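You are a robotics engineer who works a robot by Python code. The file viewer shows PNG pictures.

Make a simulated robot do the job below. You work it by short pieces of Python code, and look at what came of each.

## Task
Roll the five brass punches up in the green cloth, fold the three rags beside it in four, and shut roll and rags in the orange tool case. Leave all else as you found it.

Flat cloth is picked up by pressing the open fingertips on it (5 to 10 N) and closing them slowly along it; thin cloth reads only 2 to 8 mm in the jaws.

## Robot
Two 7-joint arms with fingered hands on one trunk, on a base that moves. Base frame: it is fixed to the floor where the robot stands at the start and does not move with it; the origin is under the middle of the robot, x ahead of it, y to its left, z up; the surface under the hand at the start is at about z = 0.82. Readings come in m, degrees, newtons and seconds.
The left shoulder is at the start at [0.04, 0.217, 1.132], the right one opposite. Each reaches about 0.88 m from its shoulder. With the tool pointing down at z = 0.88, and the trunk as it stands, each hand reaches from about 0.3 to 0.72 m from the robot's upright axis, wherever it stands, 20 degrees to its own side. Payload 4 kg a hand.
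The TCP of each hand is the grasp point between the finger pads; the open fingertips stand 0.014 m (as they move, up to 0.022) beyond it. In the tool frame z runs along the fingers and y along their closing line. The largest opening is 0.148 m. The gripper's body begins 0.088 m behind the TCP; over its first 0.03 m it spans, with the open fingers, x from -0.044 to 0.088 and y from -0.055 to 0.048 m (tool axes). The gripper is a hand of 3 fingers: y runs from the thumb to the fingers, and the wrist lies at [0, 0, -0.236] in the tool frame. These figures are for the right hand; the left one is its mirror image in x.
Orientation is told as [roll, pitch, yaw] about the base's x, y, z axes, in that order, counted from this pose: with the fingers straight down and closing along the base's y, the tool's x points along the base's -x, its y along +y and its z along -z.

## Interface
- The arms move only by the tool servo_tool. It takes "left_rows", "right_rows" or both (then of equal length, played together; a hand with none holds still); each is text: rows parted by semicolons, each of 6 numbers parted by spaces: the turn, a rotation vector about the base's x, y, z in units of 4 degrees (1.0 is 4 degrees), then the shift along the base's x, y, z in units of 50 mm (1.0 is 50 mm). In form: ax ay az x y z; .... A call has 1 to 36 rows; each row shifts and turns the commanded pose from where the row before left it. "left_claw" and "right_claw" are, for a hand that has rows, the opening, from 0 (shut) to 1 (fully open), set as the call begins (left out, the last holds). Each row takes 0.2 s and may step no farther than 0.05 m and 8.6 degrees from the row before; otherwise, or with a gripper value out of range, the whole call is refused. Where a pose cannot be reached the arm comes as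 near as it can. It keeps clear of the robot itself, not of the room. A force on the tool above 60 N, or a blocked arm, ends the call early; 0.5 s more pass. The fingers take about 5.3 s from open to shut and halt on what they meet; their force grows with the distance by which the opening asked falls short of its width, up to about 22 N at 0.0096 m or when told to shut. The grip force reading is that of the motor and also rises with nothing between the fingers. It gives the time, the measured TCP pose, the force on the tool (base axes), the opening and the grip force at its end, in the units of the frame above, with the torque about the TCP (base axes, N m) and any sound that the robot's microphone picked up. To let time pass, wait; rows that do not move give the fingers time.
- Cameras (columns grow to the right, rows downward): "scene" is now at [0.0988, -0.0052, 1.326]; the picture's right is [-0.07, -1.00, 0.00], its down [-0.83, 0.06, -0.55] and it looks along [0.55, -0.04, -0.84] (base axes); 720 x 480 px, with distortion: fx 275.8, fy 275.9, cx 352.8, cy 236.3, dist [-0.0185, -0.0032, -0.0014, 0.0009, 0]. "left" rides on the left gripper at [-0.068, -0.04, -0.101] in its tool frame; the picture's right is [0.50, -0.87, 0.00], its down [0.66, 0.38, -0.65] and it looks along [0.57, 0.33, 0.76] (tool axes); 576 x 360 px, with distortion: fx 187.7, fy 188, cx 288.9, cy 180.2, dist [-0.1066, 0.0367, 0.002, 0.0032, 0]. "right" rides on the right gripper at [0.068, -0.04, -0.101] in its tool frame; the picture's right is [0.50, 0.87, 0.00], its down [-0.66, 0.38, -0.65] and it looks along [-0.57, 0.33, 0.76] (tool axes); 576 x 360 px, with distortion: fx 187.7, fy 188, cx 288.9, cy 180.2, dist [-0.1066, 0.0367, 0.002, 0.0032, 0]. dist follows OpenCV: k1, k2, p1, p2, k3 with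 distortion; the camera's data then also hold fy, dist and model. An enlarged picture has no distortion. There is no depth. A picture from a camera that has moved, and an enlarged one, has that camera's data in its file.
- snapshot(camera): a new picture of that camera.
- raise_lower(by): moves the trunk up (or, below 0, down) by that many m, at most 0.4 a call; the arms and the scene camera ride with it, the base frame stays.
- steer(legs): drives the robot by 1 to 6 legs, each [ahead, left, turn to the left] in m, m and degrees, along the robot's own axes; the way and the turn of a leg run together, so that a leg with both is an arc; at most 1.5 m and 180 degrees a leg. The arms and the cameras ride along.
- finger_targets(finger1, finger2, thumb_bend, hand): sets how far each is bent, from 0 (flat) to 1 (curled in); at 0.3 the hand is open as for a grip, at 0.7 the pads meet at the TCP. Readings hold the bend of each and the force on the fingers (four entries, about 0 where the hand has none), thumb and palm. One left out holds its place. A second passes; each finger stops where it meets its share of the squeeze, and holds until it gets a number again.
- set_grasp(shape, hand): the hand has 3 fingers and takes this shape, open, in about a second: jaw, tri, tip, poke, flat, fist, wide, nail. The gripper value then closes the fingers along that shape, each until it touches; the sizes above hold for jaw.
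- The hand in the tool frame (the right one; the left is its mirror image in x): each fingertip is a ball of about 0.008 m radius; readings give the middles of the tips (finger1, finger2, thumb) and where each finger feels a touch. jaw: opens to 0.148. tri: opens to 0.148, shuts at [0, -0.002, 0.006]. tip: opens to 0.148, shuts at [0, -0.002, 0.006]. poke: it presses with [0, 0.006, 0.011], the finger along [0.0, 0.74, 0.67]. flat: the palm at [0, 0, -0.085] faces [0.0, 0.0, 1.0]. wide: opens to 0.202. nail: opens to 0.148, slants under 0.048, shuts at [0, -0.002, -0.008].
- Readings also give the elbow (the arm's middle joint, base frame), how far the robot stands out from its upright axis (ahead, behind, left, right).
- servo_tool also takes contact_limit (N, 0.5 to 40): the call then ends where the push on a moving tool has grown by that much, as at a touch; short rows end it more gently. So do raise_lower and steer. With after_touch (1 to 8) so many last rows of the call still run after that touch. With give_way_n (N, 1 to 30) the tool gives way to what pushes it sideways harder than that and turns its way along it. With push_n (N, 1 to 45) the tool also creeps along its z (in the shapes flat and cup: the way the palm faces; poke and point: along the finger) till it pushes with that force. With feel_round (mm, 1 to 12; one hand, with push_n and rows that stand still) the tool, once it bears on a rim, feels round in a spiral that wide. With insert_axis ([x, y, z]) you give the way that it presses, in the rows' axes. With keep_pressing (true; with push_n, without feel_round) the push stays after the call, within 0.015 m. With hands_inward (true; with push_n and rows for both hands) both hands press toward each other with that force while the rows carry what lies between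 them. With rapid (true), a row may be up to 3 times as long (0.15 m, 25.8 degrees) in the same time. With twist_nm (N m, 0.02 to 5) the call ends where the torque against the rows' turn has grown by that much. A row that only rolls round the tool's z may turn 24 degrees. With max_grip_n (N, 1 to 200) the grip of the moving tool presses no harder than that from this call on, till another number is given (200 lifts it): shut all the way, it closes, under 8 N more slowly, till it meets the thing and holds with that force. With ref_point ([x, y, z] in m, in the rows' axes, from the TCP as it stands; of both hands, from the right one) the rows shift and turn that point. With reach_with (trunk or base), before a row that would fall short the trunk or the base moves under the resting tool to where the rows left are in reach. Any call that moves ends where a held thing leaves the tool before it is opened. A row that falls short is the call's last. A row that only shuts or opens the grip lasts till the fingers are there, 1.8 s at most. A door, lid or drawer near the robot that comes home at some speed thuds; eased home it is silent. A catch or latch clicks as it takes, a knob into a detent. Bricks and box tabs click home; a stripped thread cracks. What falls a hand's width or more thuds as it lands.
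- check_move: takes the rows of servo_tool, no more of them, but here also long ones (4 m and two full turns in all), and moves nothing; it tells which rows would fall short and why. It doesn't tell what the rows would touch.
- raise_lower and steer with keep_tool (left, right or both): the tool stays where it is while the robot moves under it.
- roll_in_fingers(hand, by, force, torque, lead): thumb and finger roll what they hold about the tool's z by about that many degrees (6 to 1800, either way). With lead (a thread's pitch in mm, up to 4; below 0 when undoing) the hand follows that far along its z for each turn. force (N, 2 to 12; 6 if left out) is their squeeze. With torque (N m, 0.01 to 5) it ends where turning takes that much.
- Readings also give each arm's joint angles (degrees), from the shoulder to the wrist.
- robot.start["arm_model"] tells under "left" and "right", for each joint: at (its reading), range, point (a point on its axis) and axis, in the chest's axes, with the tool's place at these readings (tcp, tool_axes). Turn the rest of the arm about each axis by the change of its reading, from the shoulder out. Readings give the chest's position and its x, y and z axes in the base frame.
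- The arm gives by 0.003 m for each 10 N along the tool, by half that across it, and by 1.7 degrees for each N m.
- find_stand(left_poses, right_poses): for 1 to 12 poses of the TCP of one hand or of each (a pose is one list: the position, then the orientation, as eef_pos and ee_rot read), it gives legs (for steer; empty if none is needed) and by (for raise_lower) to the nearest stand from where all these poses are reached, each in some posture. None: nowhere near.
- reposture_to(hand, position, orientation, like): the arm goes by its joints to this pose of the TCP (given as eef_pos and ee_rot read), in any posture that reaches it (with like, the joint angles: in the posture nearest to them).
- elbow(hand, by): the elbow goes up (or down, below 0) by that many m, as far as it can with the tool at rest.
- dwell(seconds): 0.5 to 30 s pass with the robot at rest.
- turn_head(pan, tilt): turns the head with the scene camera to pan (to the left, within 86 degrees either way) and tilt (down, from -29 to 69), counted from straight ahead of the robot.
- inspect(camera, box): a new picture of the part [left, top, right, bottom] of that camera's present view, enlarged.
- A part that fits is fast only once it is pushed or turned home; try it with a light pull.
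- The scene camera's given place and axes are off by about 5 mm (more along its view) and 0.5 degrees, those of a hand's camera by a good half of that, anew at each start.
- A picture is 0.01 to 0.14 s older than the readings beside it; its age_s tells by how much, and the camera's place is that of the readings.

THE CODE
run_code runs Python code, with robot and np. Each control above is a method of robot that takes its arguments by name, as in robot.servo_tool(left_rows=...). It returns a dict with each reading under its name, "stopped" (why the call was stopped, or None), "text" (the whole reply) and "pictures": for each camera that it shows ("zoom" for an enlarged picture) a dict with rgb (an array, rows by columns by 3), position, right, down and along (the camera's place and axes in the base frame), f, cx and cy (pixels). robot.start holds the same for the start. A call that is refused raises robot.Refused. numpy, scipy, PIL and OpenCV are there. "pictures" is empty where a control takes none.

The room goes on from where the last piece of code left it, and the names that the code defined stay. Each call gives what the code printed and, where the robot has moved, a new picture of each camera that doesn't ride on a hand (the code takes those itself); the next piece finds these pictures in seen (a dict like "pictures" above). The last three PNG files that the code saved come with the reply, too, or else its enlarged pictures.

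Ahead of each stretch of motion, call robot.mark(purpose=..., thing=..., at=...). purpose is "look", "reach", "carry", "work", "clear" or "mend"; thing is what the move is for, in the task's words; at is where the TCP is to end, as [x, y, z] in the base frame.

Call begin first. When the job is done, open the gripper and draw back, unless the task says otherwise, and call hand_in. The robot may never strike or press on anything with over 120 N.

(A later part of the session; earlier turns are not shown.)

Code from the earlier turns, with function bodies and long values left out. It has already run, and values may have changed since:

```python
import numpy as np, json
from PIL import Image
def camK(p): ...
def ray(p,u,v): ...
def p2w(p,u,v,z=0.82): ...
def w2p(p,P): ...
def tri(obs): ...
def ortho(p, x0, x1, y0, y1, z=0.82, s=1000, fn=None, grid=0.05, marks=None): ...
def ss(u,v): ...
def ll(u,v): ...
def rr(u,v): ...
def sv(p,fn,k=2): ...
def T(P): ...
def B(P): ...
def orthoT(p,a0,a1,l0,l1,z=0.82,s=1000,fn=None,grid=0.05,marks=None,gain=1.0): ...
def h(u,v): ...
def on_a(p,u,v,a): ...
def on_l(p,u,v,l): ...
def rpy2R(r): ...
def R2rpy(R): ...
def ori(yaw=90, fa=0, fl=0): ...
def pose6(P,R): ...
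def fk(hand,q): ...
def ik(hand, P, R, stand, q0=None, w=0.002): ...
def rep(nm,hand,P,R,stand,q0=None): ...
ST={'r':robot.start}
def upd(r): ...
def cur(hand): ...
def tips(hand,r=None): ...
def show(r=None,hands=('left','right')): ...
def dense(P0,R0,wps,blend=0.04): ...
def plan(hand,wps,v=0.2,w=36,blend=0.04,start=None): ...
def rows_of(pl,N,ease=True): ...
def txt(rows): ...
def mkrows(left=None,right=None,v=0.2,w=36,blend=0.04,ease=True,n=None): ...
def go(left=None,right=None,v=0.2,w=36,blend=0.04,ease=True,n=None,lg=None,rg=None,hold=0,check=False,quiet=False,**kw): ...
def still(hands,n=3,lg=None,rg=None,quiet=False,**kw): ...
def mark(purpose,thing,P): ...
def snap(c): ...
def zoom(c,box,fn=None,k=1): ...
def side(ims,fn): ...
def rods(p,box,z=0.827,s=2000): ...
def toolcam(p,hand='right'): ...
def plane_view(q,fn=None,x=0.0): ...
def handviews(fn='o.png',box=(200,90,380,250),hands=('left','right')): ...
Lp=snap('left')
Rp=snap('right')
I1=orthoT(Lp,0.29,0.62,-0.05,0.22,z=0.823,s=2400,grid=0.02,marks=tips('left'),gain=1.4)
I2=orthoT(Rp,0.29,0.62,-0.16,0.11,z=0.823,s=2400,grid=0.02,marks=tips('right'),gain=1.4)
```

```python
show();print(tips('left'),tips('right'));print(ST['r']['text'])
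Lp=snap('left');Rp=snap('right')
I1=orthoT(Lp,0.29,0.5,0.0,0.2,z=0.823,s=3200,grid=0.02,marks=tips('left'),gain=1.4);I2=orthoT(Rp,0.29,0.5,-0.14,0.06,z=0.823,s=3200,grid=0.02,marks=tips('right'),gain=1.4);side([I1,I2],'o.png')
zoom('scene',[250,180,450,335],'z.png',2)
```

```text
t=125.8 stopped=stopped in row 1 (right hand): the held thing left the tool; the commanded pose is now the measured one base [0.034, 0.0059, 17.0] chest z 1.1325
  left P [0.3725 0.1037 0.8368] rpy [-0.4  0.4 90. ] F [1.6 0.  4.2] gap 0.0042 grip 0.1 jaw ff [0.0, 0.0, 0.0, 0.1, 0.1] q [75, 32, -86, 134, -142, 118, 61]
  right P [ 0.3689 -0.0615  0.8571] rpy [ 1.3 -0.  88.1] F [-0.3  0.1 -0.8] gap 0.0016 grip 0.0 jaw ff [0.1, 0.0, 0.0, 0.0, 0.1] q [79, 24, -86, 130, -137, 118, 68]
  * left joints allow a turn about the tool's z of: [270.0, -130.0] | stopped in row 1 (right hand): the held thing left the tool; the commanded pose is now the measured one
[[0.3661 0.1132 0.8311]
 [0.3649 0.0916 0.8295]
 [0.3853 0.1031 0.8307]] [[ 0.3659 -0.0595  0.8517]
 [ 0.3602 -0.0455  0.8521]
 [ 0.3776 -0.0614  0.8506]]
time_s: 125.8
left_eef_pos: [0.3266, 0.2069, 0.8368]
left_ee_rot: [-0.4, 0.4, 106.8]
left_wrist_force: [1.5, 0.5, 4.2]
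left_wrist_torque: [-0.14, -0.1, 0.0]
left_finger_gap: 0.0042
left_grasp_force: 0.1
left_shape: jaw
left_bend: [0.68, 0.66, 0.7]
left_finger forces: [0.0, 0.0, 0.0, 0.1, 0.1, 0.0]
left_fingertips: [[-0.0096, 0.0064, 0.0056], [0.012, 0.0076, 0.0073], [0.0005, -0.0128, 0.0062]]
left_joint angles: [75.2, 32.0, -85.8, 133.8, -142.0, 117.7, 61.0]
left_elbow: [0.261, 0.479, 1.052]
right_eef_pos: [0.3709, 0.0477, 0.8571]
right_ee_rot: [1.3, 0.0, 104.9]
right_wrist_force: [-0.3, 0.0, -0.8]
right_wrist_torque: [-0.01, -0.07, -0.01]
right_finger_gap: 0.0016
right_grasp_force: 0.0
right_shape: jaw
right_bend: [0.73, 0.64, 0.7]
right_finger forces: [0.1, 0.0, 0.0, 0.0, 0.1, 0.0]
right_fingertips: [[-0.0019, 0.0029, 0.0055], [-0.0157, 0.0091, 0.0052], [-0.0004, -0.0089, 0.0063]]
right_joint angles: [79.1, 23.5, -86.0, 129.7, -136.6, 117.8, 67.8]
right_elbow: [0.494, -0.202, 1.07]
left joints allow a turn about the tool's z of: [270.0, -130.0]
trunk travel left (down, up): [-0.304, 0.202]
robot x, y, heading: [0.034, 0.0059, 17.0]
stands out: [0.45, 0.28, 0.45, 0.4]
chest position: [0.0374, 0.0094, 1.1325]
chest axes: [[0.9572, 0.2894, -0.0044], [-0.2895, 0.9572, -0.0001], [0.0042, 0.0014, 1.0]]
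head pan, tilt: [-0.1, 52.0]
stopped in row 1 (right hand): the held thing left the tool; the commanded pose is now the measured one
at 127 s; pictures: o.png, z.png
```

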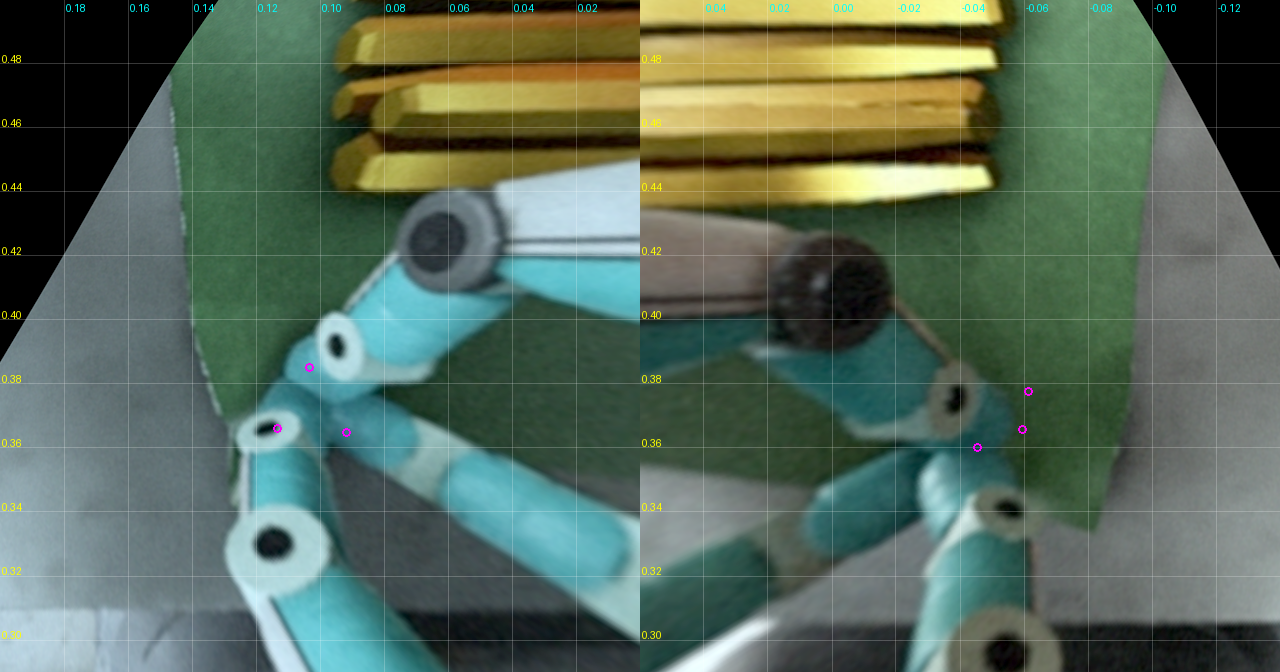

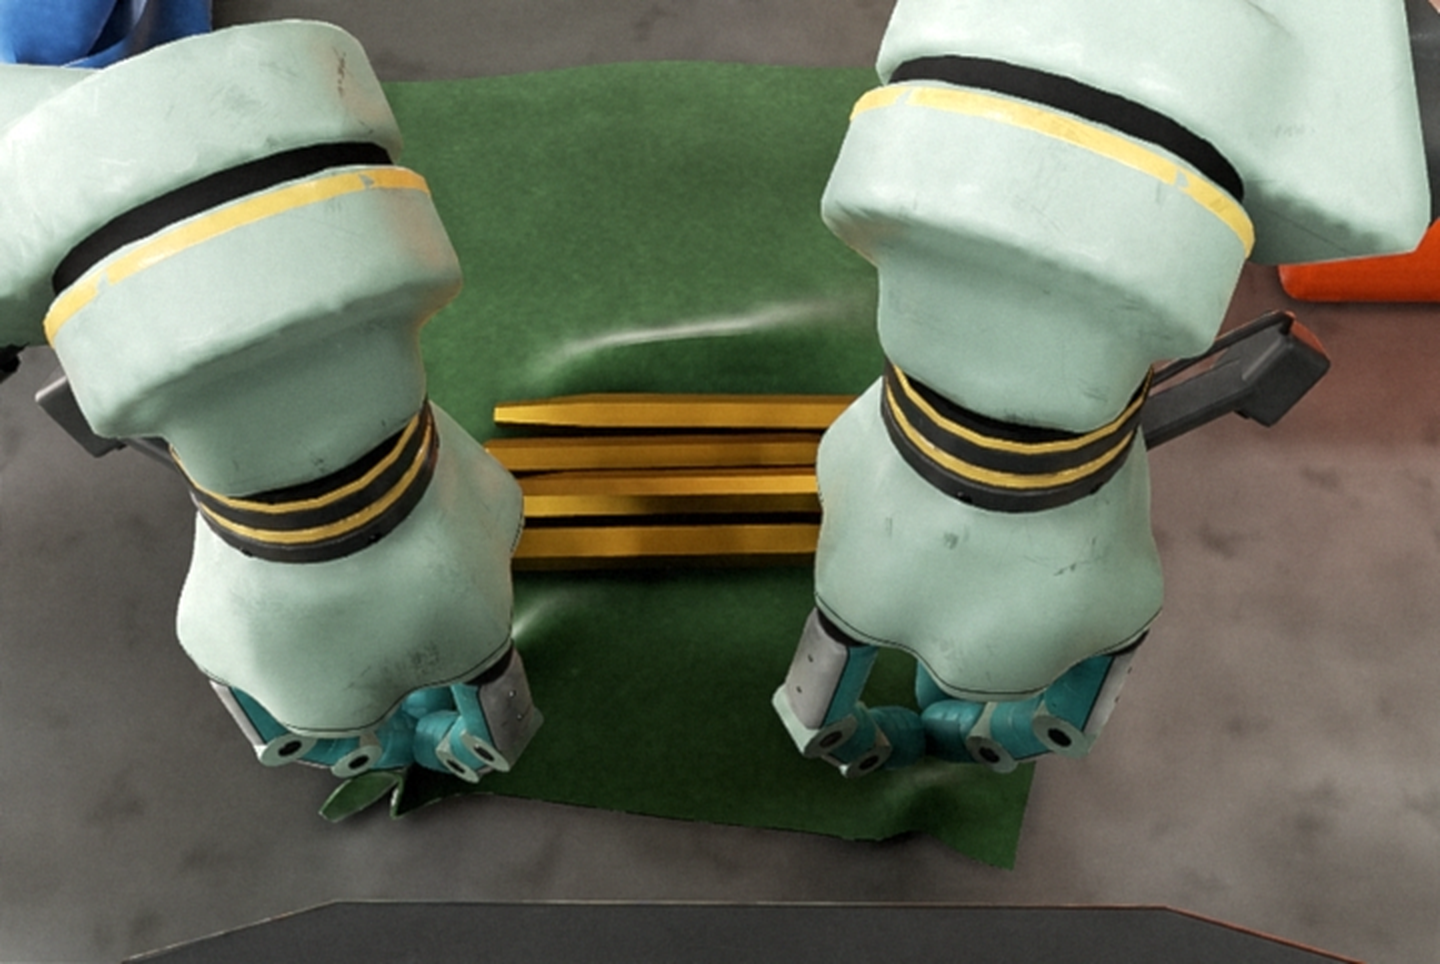

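```python
r=go(left=[((0.377,0.098,0.846),ori(90)),((0.378,0.086,0.847),ori(90))],right=[((0.363,-0.058,0.856),ori(88)),((0.363,-0.058,0.846),ori(88))],rg=0.04,v=0.02,n=8,blend=0.005)
print(tips('left'),tips('right'))
Rp=snap('right')
side([orthoT(Rp,0.29,0.5,-0.14,0.06,z=0.823,s=3200,grid=0.02,marks=tips('right'),gain=1.4),Image.fromarray(zoom('left',(200,90,380,250))['rgb'])],'o.png')
zoom('scene',[260,240,440,335],'z.png',2)
```

```text
t=128.9 stopped=None base [0.034, 0.0059, 17.0] chest z 1.1325
  left P [0.377  0.0863 0.8462] rpy [-0.1 -0.2 90. ] F [0.5 1.2 0.1] gap 0.0 grip 22.0 jaw ff [0.0, 0.0, 0.1, 0.0, 0.0] q [77, 28, -85, 131, -141, 119, 62]
  right P [ 0.3624 -0.0575  0.8463] rpy [-0.1  0.  88.1] F [ 0.5 -0.4  0.2] gap 0.04 grip 0.0 jaw ff [0.0, 0.1, 0.0, 0.0, 0.0] q [78, 22, -88, 131, -140, 118, 70]
  * left joints allow a turn about the tool's z of: [260.0, -130.0] | right joints allow a turn about the tool's z of: [120.0, -270.0]
  wall 12s rows 8
[[0.3754 0.0917 0.8397]
 [0.3754 0.082  0.8405]
 [0.3858 0.0865 0.8407]] [[ 0.3468 -0.0818  0.8403]
 [ 0.349  -0.0331  0.841 ]
 [ 0.3903 -0.0576  0.8407]]
at 129 s; pictures: scene, o.png, z.png
```

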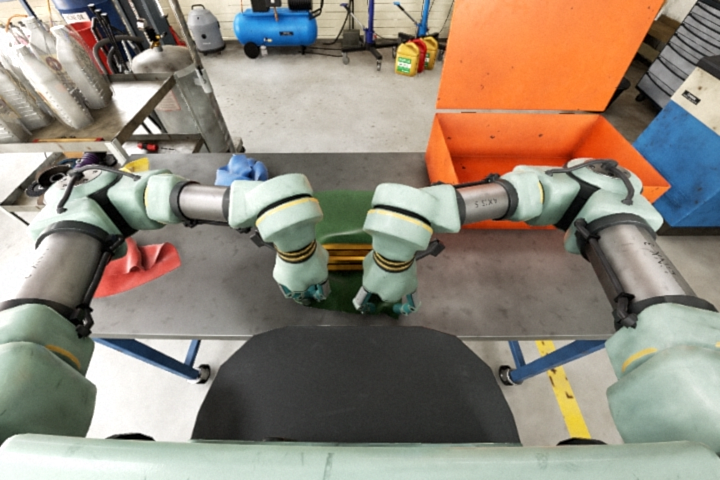

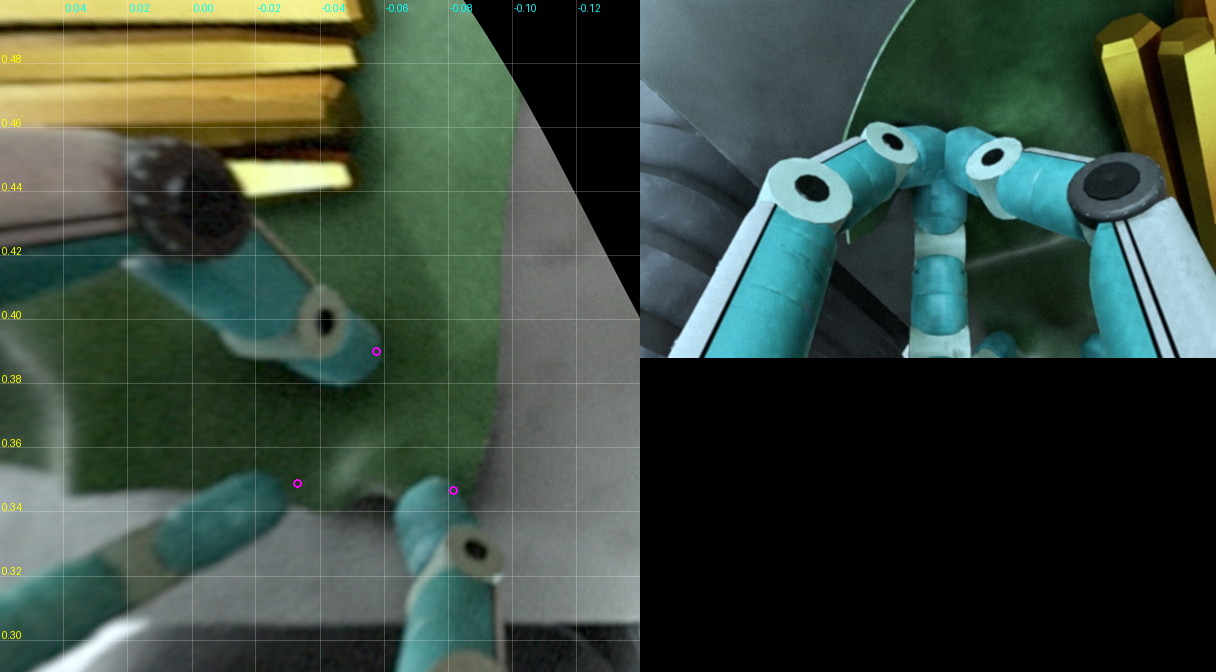

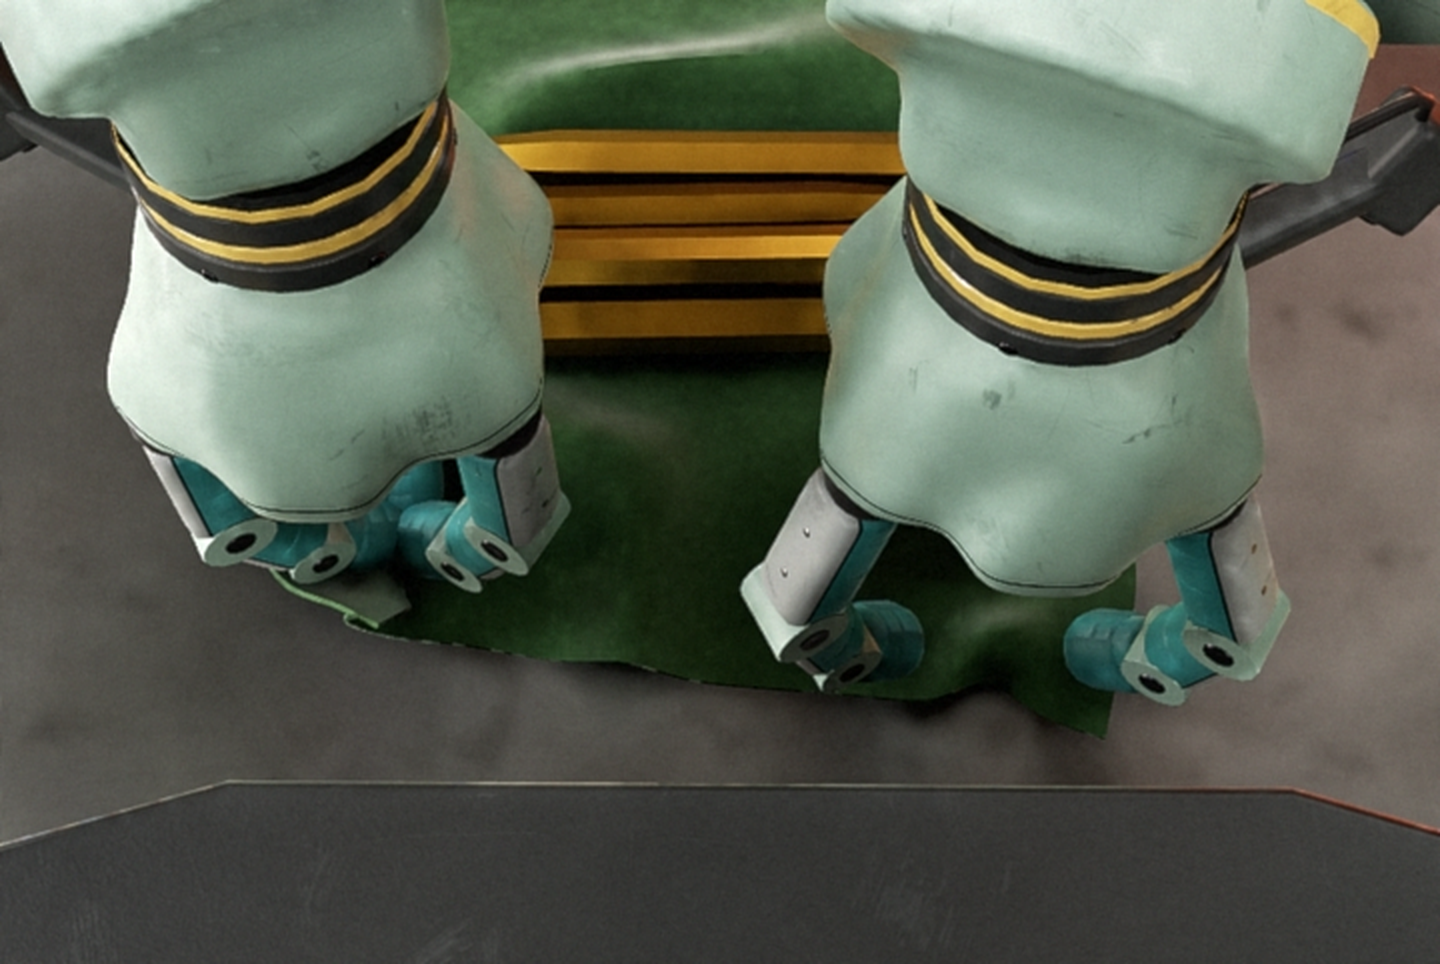

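```python
r=go(right=[((0.365,-0.055,0.838),ori(88))],v=0.04)
r=still('right',4,push_n=8)
print(tips('right'))
def slide(hand,d,n,hold=0,**kw):
    rows=np.r_[np.tile(np.r_[0,0,0,B(d)/0.05/n],(n,1)),np.zeros((hold,6))]
    r=upd(robot.servo_tool(**{hand+'_rows':txt(rows)},**kw)); show(r,(hand,)); return r
r=slide('right',(0.012,0.004,0),7,hold=5,right_claw=0,push_n=8)
print(tips('right'));show()
handviews();zoom('scene',[260,240,440,335],'z.png',2)
```

```text
t=129.9 stopped=None base [0.034, 0.0059, 17.0] chest z 1.1325
  right P [ 0.3651 -0.0553  0.8378] rpy [-0.1  0.  88.1] F [-0.1 -0.3  0.4] gap 0.04 grip 0.0 jaw ff [0.0, 0.0, 0.0, 0.0, 0.0] q [77, 22, -88, 130, -141, 117, 70]
  * right joints allow a turn about the tool's z of: [120.0, -270.0]
  wall 6s rows 3
t=131.3 stopped=None base [0.0339, 0.0059, 17.0] chest z 1.1325
  right P [ 0.3655 -0.0549  0.8355] rpy [-0.1 -0.1 88.2] F [-0.4  0.2  8.3] gap 0.04 grip 0.1 jaw ff [0.1, 0.0, 0.1, 0.0, 0.2] q [77, 22, -89, 130, -141, 116, 70]
  * right joints allow a turn about the tool's z of: [120.0, -270.0]
[[ 0.3503 -0.0779  0.8297]
 [ 0.352  -0.0304  0.8302]
 [ 0.3923 -0.0563  0.8297]]
t=133.8 stopped=None base [0.034, 0.0059, 17.0] chest z 1.1325
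  right P [ 0.3779 -0.051   0.8366] rpy [-0.2 -0.2 88.2] F [-0.4  0.5  7.5] gap 0.0011 grip 21.4 jaw ff [0.0, 0.0, 0.0, 0.1, 0.1] q [78, 22, -88, 128, -140, 116, 68]
  * right joints allow a turn about the tool's z of: [120.0, -270.0]
[[ 0.3717 -0.0589  0.8305]
 [ 0.3728 -0.0435  0.832 ]
 [ 0.3843 -0.0518  0.8306]]
t=133.8 stopped=None base [0.034, 0.0059, 17.0] chest z 1.1325
  left P [0.3768 0.0866 0.846 ] rpy [-0.1 -0.2 90. ] F [0.5 1.3 0.4] gap 0.0 grip 21.8 jaw ff [0.0, 0.0, 0.1, 0.0, 0.1] q [77, 28, -85, 131, -141, 119, 61]
  right P [ 0.3779 -0.051   0.8366] rpy [-0.2 -0.2 88.2] F [-0.4  0.5  7.5] gap 0.0011 grip 21.4 jaw ff [0.0, 0.0, 0.0, 0.1, 0.1] q [78, 22, -88, 128, -140, 116, 68]
  * right joints allow a turn about the tool's z of: [120.0, -270.0]
at 134 s; pictures: scene, o.png, z.png
```

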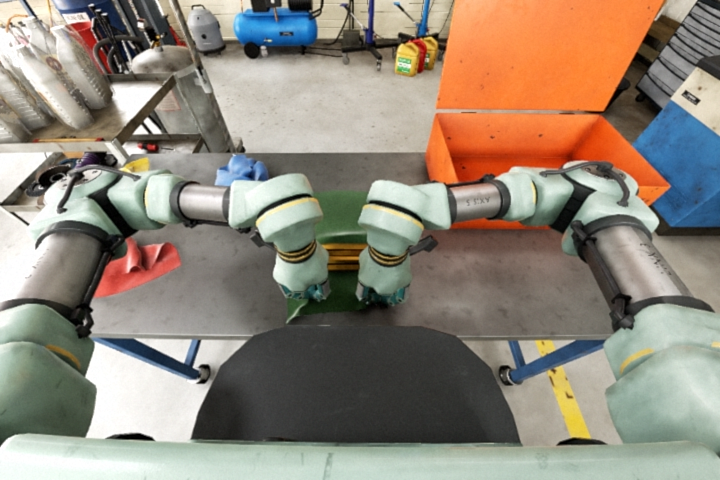

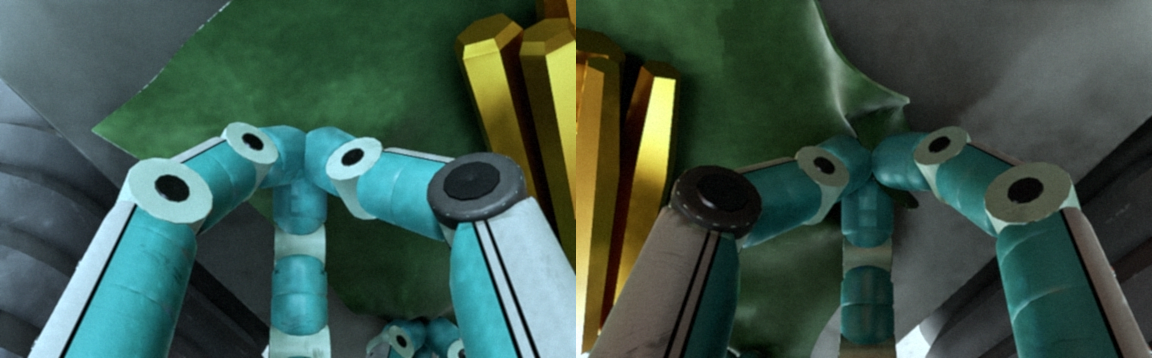

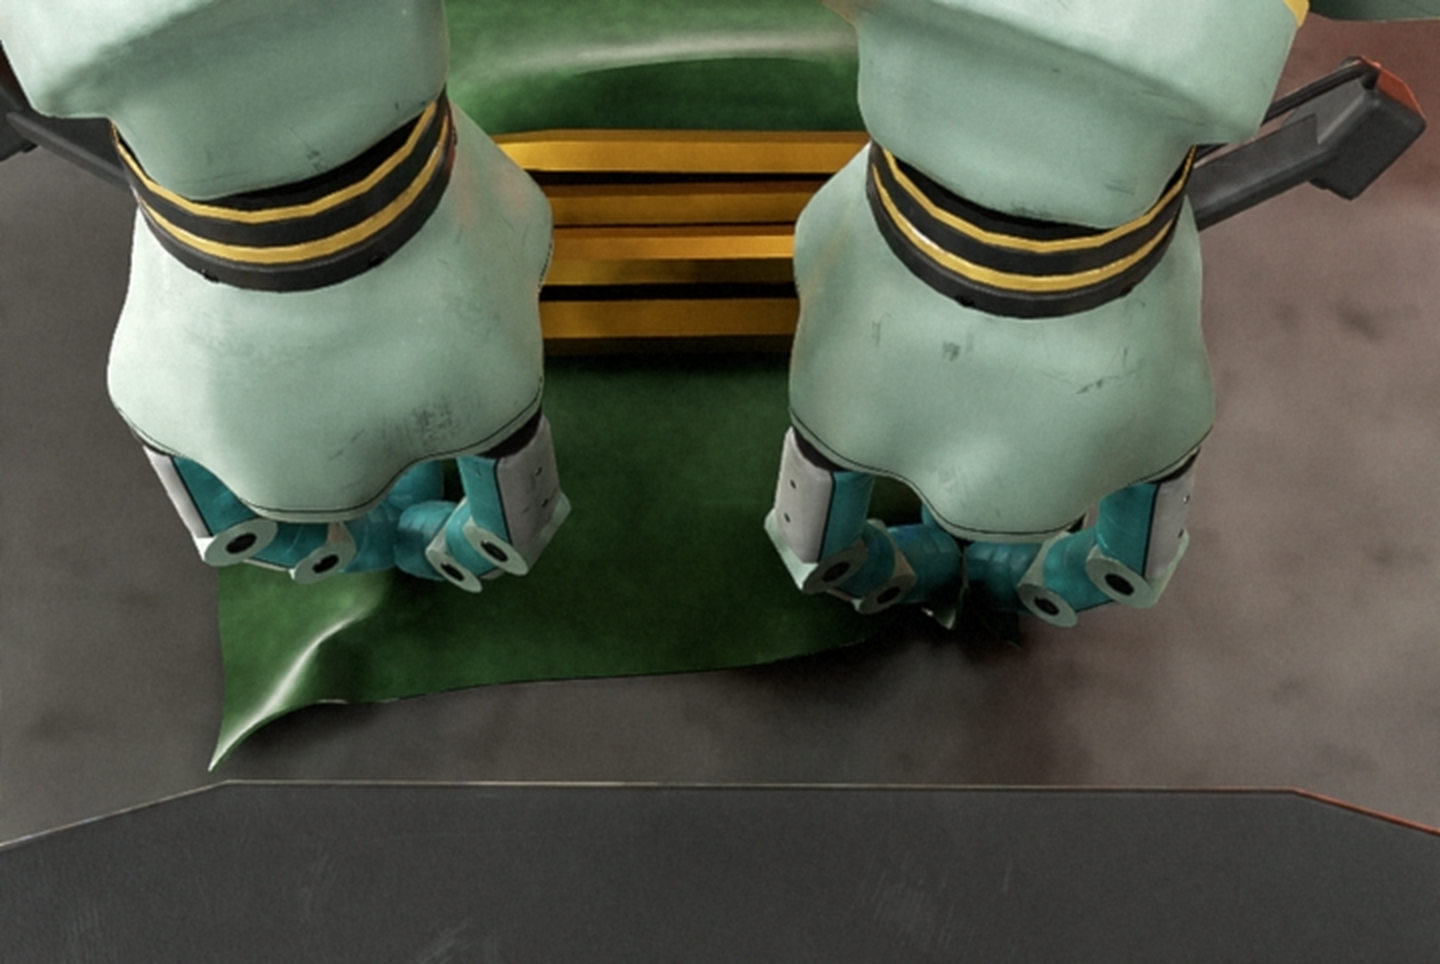

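```python
mark('mend','green cloth',(0.386,0.087,0.836))
r=go(left=[((0.372,0.103,0.846),ori(92))],v=0.02,lg=0.044,n=8)
Lp=snap('left');orthoT(Lp,0.29,0.5,0.0,0.2,z=0.823,s=3200,grid=0.02,marks=tips('left'),gain=1.4,fn='o.png');print(tips('left'))
```

```text
t=136.0 stopped=None base [0.034, 0.0059, 17.0] chest z 1.1325
  left P [0.3724 0.103  0.8466] rpy [ 0.   0.  91.7] F [0.1 0.1 0.1] gap 0.0456 grip 0.0 jaw ff [0.0, 0.1, 0.0, 0.0, 0.1] q [76, 31, -85, 134, -141, 119, 62]
  * left joints allow a turn about the tool's z of: [260.0, -130.0]
  wall 16s rows 8
[[0.3559 0.1287 0.8409]
 [0.3585 0.0766 0.8401]
 [0.4027 0.1038 0.841 ]]
at 136 s; pictures: scene, o.png
```

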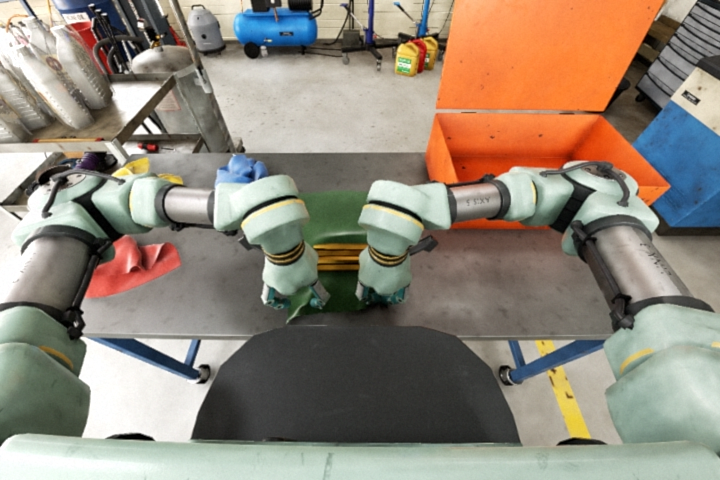

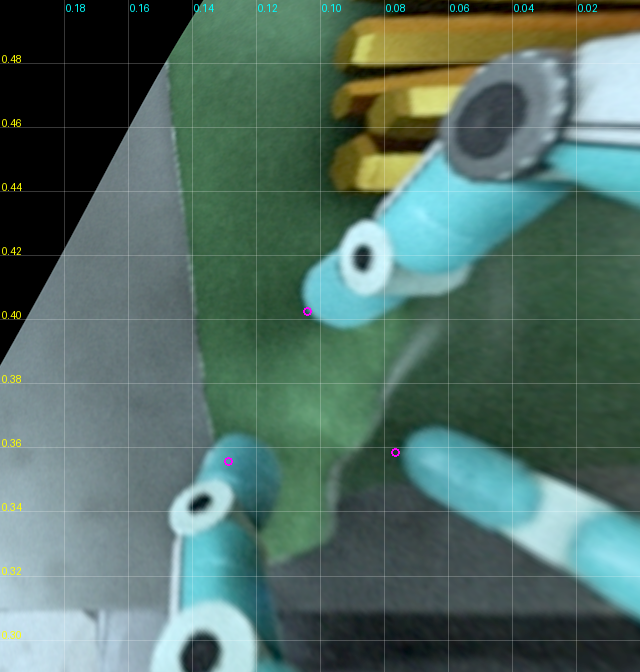

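```python
r=go(left=[((0.373,0.097,0.838),ori(92))],v=0.04)
r=still('left',4,push_n=8)
r=slide('left',(0.012,-0.013,0),8,hold=5,left_claw=0,push_n=8)
print(tips('left'),tips('right'));show()
handviews();zoom('scene',[260,240,440,335],'z.png',2)
```

```text
t=137.0 stopped=None base [0.034, 0.0059, 17.0] chest z 1.1325
  left P [0.373  0.0969 0.8376] rpy [ 0.1  0.  92.2] F [0.8 1.1 1.2] gap 0.0456 grip 0.1 jaw ff [0.1, 0.1, 0.0, 0.0, 0.0] q [75, 30, -86, 133, -142, 119, 63]
  * left joints allow a turn about the tool's z of: [270.0, -130.0]
  wall 7s rows 3
t=138.3 stopped=None base [0.034, 0.0059, 17.0] chest z 1.1326
  left P [0.3729 0.0971 0.8356] rpy [ 0.1  0.1 92.2] F [0.4 0.6 9.3] gap 0.0452 grip 0.1 jaw ff [0.1, 0.0, 0.0, 0.0, 0.0] q [75, 31, -86, 132, -142, 118, 63]
  * left joints allow a turn about the tool's z of: [270.0, -130.0]
t=141.1 stopped=None base [0.034, 0.0059, 17.0] chest z 1.1326
  left P [0.3853 0.0839 0.8352] rpy [-0.   0.2 92.2] F [0.4 0.2 7.5] gap 0.0047 grip 21.7 jaw ff [0.1, 0.0, 0.0, 0.0, 0.0] q [75, 28, -86, 129, -142, 118, 62]
  * left joints allow a turn about the tool's z of: [260.0, -130.0]
[[0.3794 0.0932 0.83  ]
 [0.3796 0.0748 0.8297]
 [0.393  0.0849 0.8289]] [[ 0.3707 -0.059   0.831 ]
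 [ 0.3727 -0.0435  0.8321]
 [ 0.3842 -0.0518  0.8307]]
t=141.1 stopped=None base [0.034, 0.0059, 17.0] chest z 1.1326
  left P [0.3853 0.0839 0.8352] rpy [-0.   0.2 92.2] F [0.4 0.2 7.5] gap 0.0047 grip 21.7 jaw ff [0.1, 0.0, 0.0, 0.0, 0.0] q [75, 28, -86, 129, -142, 118, 62]
  right P [ 0.3778 -0.051   0.8367] rpy [-0.3 -0.2 88.2] F [0.1 0.7 6.7] gap 0.0011 grip 22.0 jaw ff [0.0, 0.1, 0.0, 0.0, 0.1] q [78, 22, -88, 127, -140, 116, 68]
  * left joints allow a turn about the tool's z of: [260.0, -130.0]
at 141 s; pictures: scene, o.png, z.png
```

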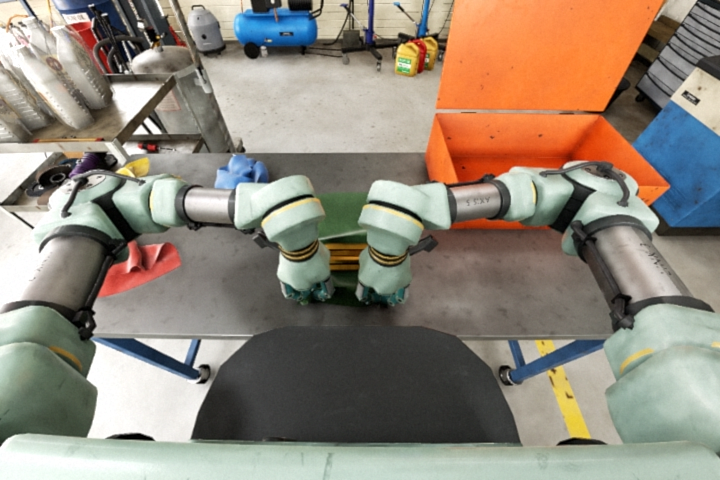

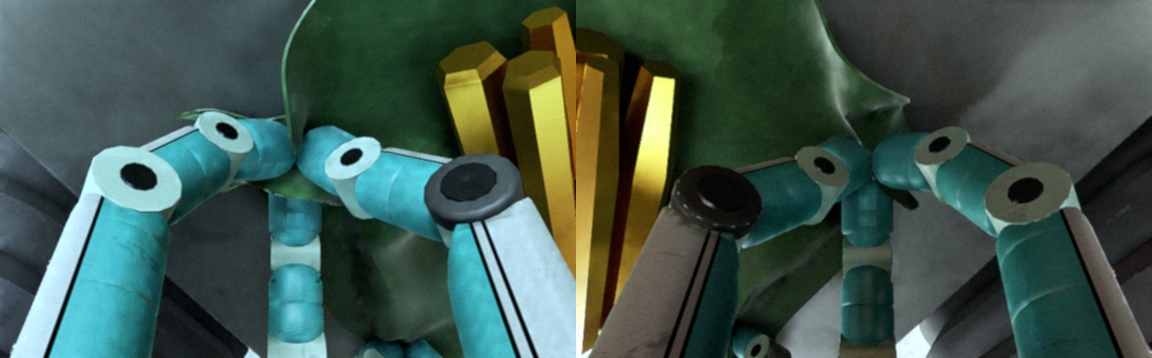

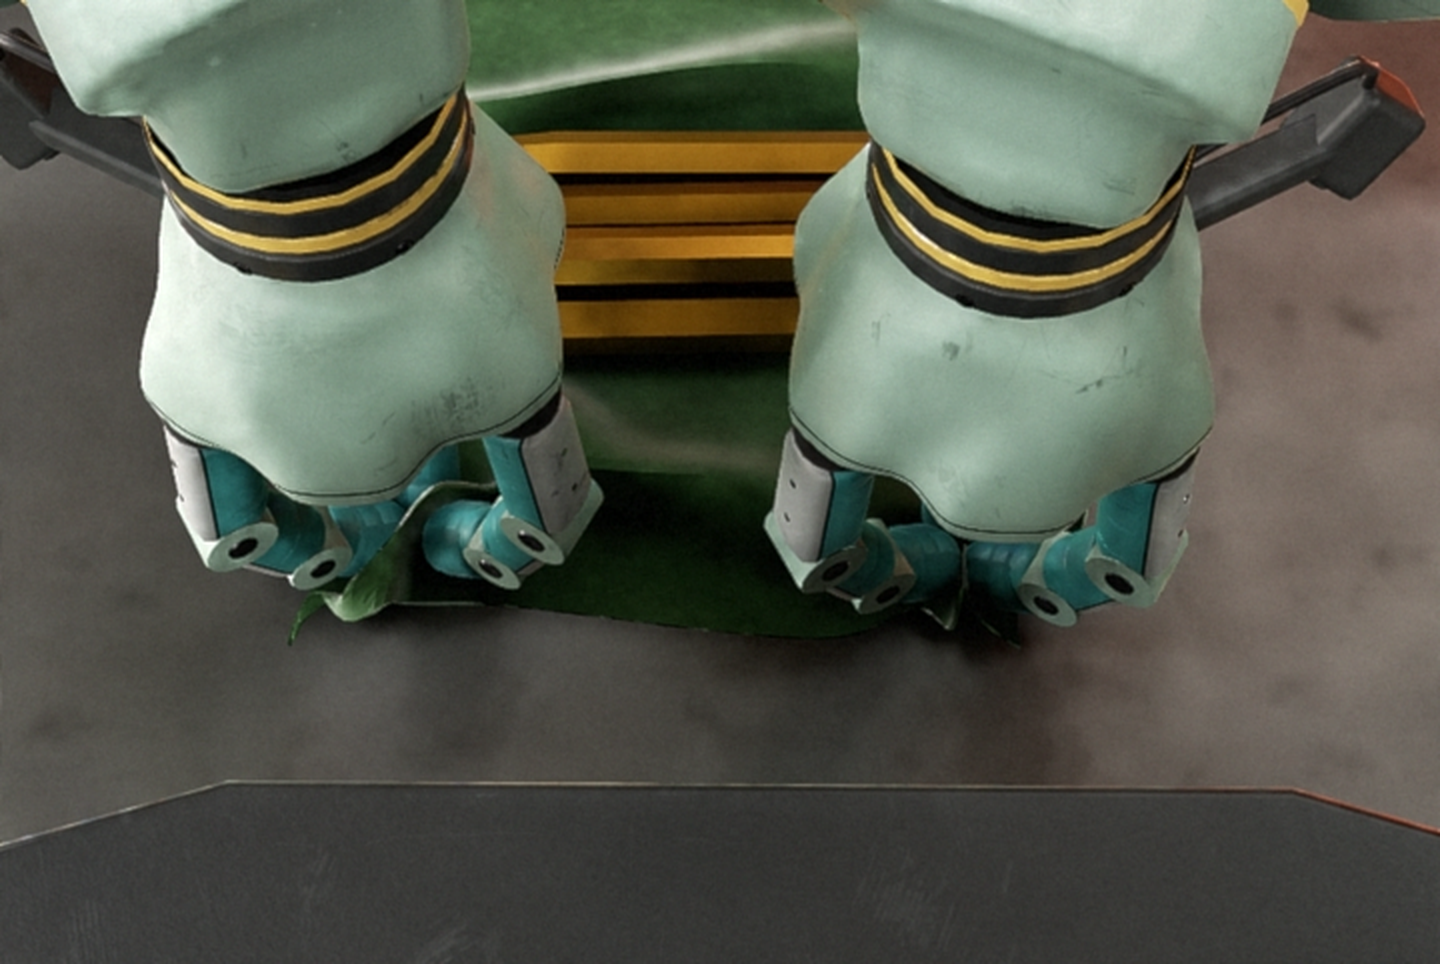

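```python
mark('work','green cloth',(0.485,-0.05,0.872))
def both(pts,ll,lr):
    return dict(left=[((a,ll,z),ori(91,f)) for a,z,f in pts],right=[((a,lr,z),ori(89,f)) for a,z,f in pts])
r=go(**both([(0.391,0.855,0),(0.412,0.878,-3),(0.445,0.884,-8),(0.48,0.875,-14)],0.082,-0.05),v=0.06,blend=0.015,hold=2)
print(tips('left'),tips('right'))
side([Image.fromarray(snap(c)['rgb']) for c in ('left','right')],'o.png');zoom('scene',[260,200,440,335],'z.png',2)
```

```text
t=144.0 stopped=None base [0.0339, 0.0059, 17.0] chest z 1.1325
  left P [0.4797 0.0822 0.8725] rpy [14.3 -0.1 91.1] F [-0.7  0.2  1.1] gap 0.0046 grip 21.6 jaw ff [0.0, 0.0, 0.1, 0.1, 0.0] q [83, 24, -85, 96, -123, 119, 33]
  right P [ 0.4798 -0.0507  0.8717] rpy [14.3  0.3 88.7] F [-1.2  0.1 -0.1] gap 0.0007 grip 21.7 jaw ff [0.0, 0.0, 0.0, 0.1, 0.0] q [84, 19, -87, 93, -121, 116, 37]
  * left joints allow a turn about the tool's z of: [210.0, -160.0] | right joints allow a turn about the tool's z of: [160.0, -210.0]
  wall 25s rows 14
[[0.4743 0.0922 0.8687]
 [0.4727 0.0731 0.8686]
 [0.4856 0.083  0.8645]] [[ 0.4713 -0.0596  0.8671]
 [ 0.4759 -0.044   0.8682]
 [ 0.4845 -0.0514  0.8643]]
at 144 s; pictures: scene, o.png, z.png
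```

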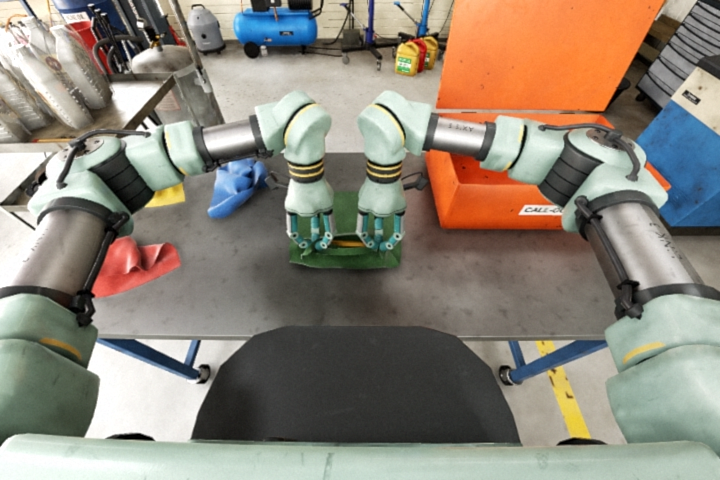

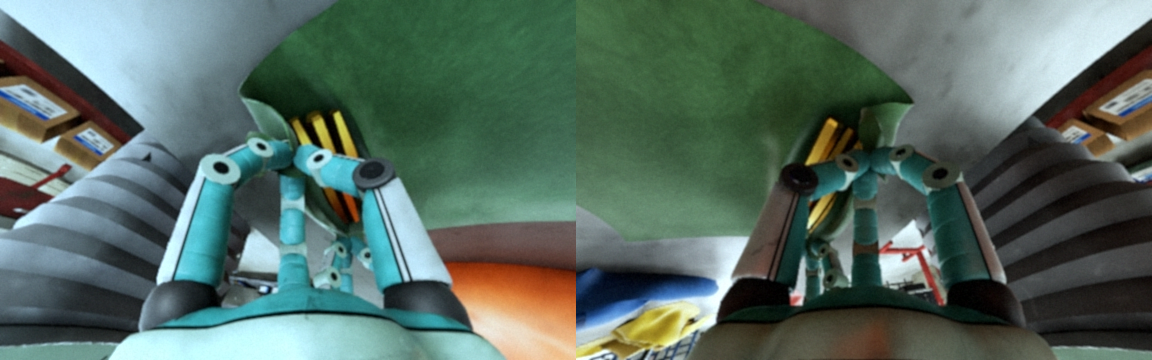

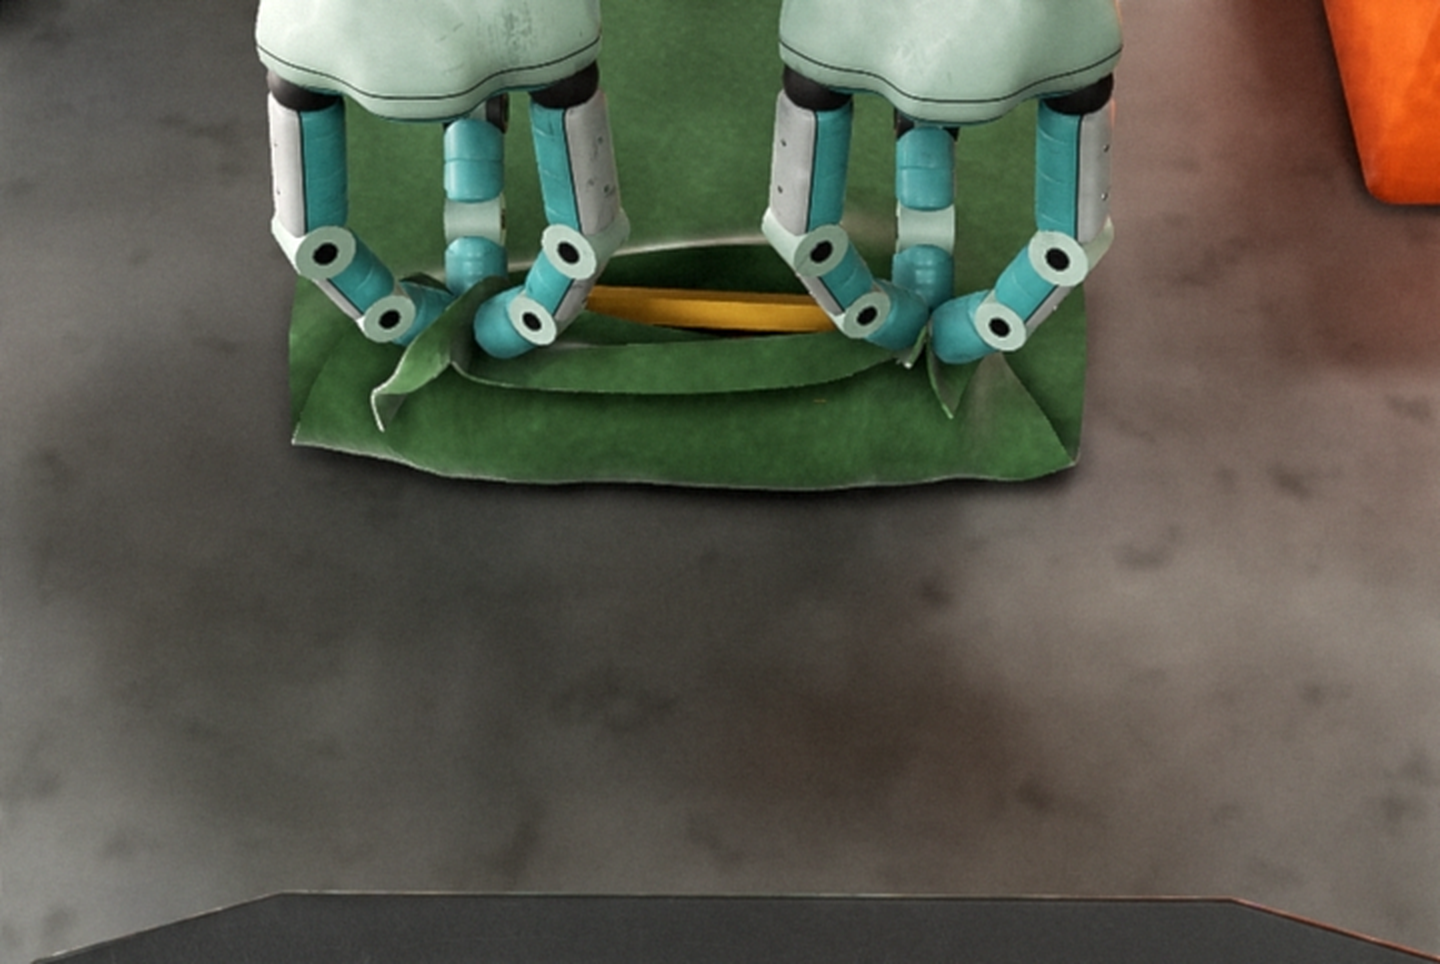

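```python
mark('work','green cloth',(0.53,-0.05,0.857))
k=both([(0.505,0.869,-22),(0.527,0.862,-28)],0.082,-0.05)
go(**k,check=True)
r=go(**k,v=0.035,w=15,blend=0.015,hold=2)
print(tips('left'),tips('right'))
side([Image.fromarray(snap(c)['rgb']) for c in ('left','right')],'o.png');zoom('scene',[260,180,440,315],'z.png',2)
```

```text
check 3 every row is in reach
left fingertips at the last pose, as now bent (base frame): [[0.472, 0.239, 0.859], [0.476, 0.22, 0.86], [0.485, 0.232, 0.852]]
right fingertips at the last pose, as now bent (base frame): [[0.513, 0.093, 0.86], [0.513, 0.11, 0.86], [0.521, 0.105, 0.854]]
t=146.5 stopped=None base [0.034, 0.0059, 17.0] chest z 1.1325
  left P [0.527  0.0821 0.8614] rpy [27.8 -0.5 90.9] F [-0.9 -0.5  0.9] gap 0.0044 grip 22.3 jaw ff [0.0, 0.0, 0.1, 0.0, 0.1] q [86, 14, -94, 65, -115, 126, 8]
  right P [ 0.5274 -0.0505  0.8618] rpy [28.1  0.8 89.1] F [-2.   0.2 -0.5] gap 0.0007 grip 22.1 jaw ff [0.1, 0.1, 0.1, 0.0, 0.1] q [87, 9, -96, 61, -112, 125, 10]
  * left joints allow a turn about the tool's z of: [180.0, -190.0] | right joints allow a turn about the tool's z of: [180.0, -180.0]
  wall 20s rows 11
[[0.5209 0.0921 0.859 ]
 [0.5193 0.0731 0.8593]
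 [0.5309 0.0829 0.8522]] [[ 0.5181 -0.0595  0.8594]
 [ 0.5227 -0.0439  0.8593]
 [ 0.5302 -0.0513  0.8535]]
at 147 s; pictures: scene, o.png, z.png
```

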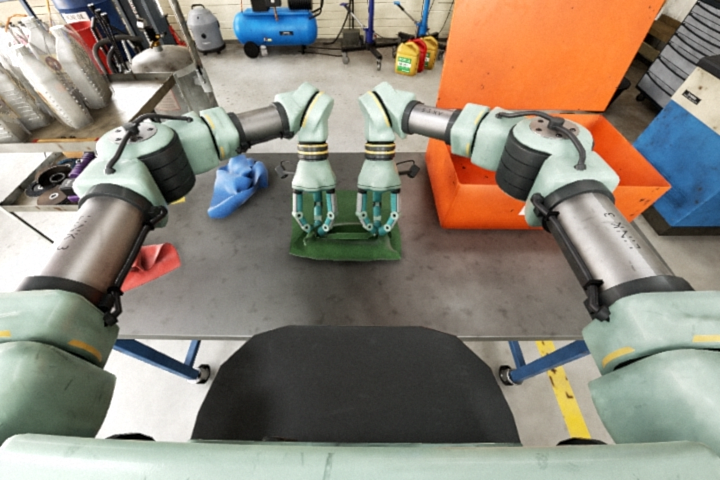

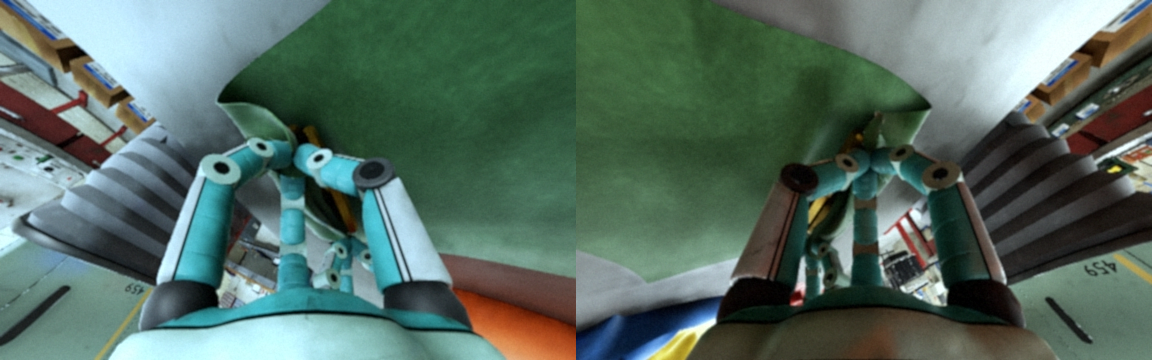

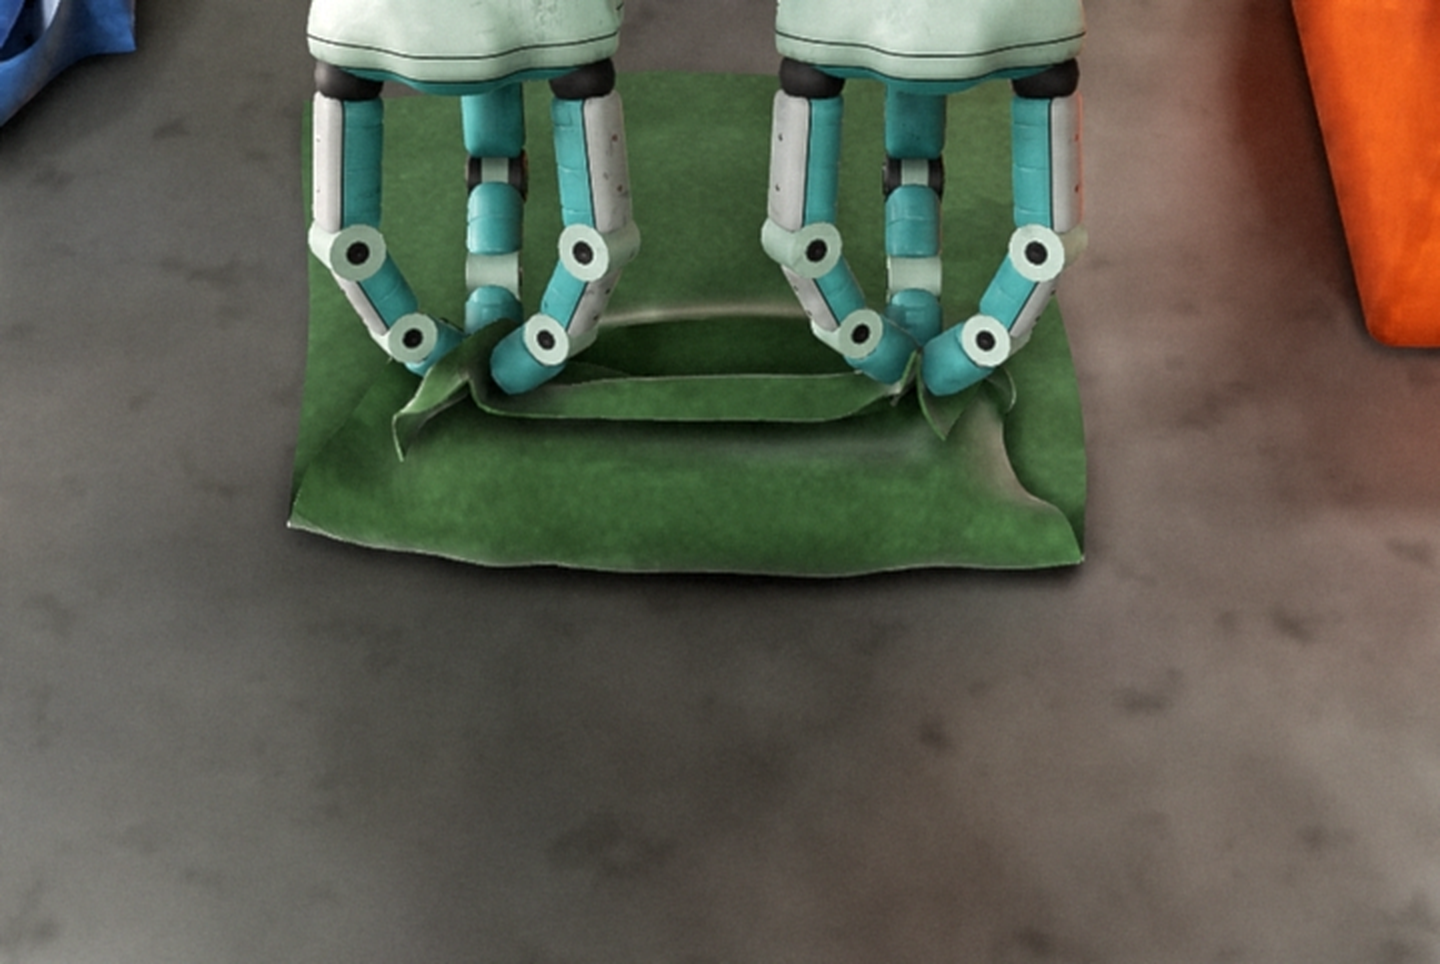

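```python
Lp=snap('left');Rp=snap('right');S=snap('scene')
I1=orthoT(Lp,0.42,0.62,-0.05,0.17,z=0.831,s=3200,grid=0.02,gain=1.8);I2=orthoT(Rp,0.42,0.62,-0.13,0.09,z=0.831,s=3200,grid=0.02,gain=1.8);side([I1,I2],'o.png')
def bright(im,g=1.8): return Image.fromarray((255*(np.array(im)/255.)**(1/g)).astype(np.uint8))
side([bright(zoom(c,(205,85,385,250))['rgb']).resize((1152,716)) for c in ('left','right')],'z.png')
```

```text
at 147 s; pictures: o.png
```

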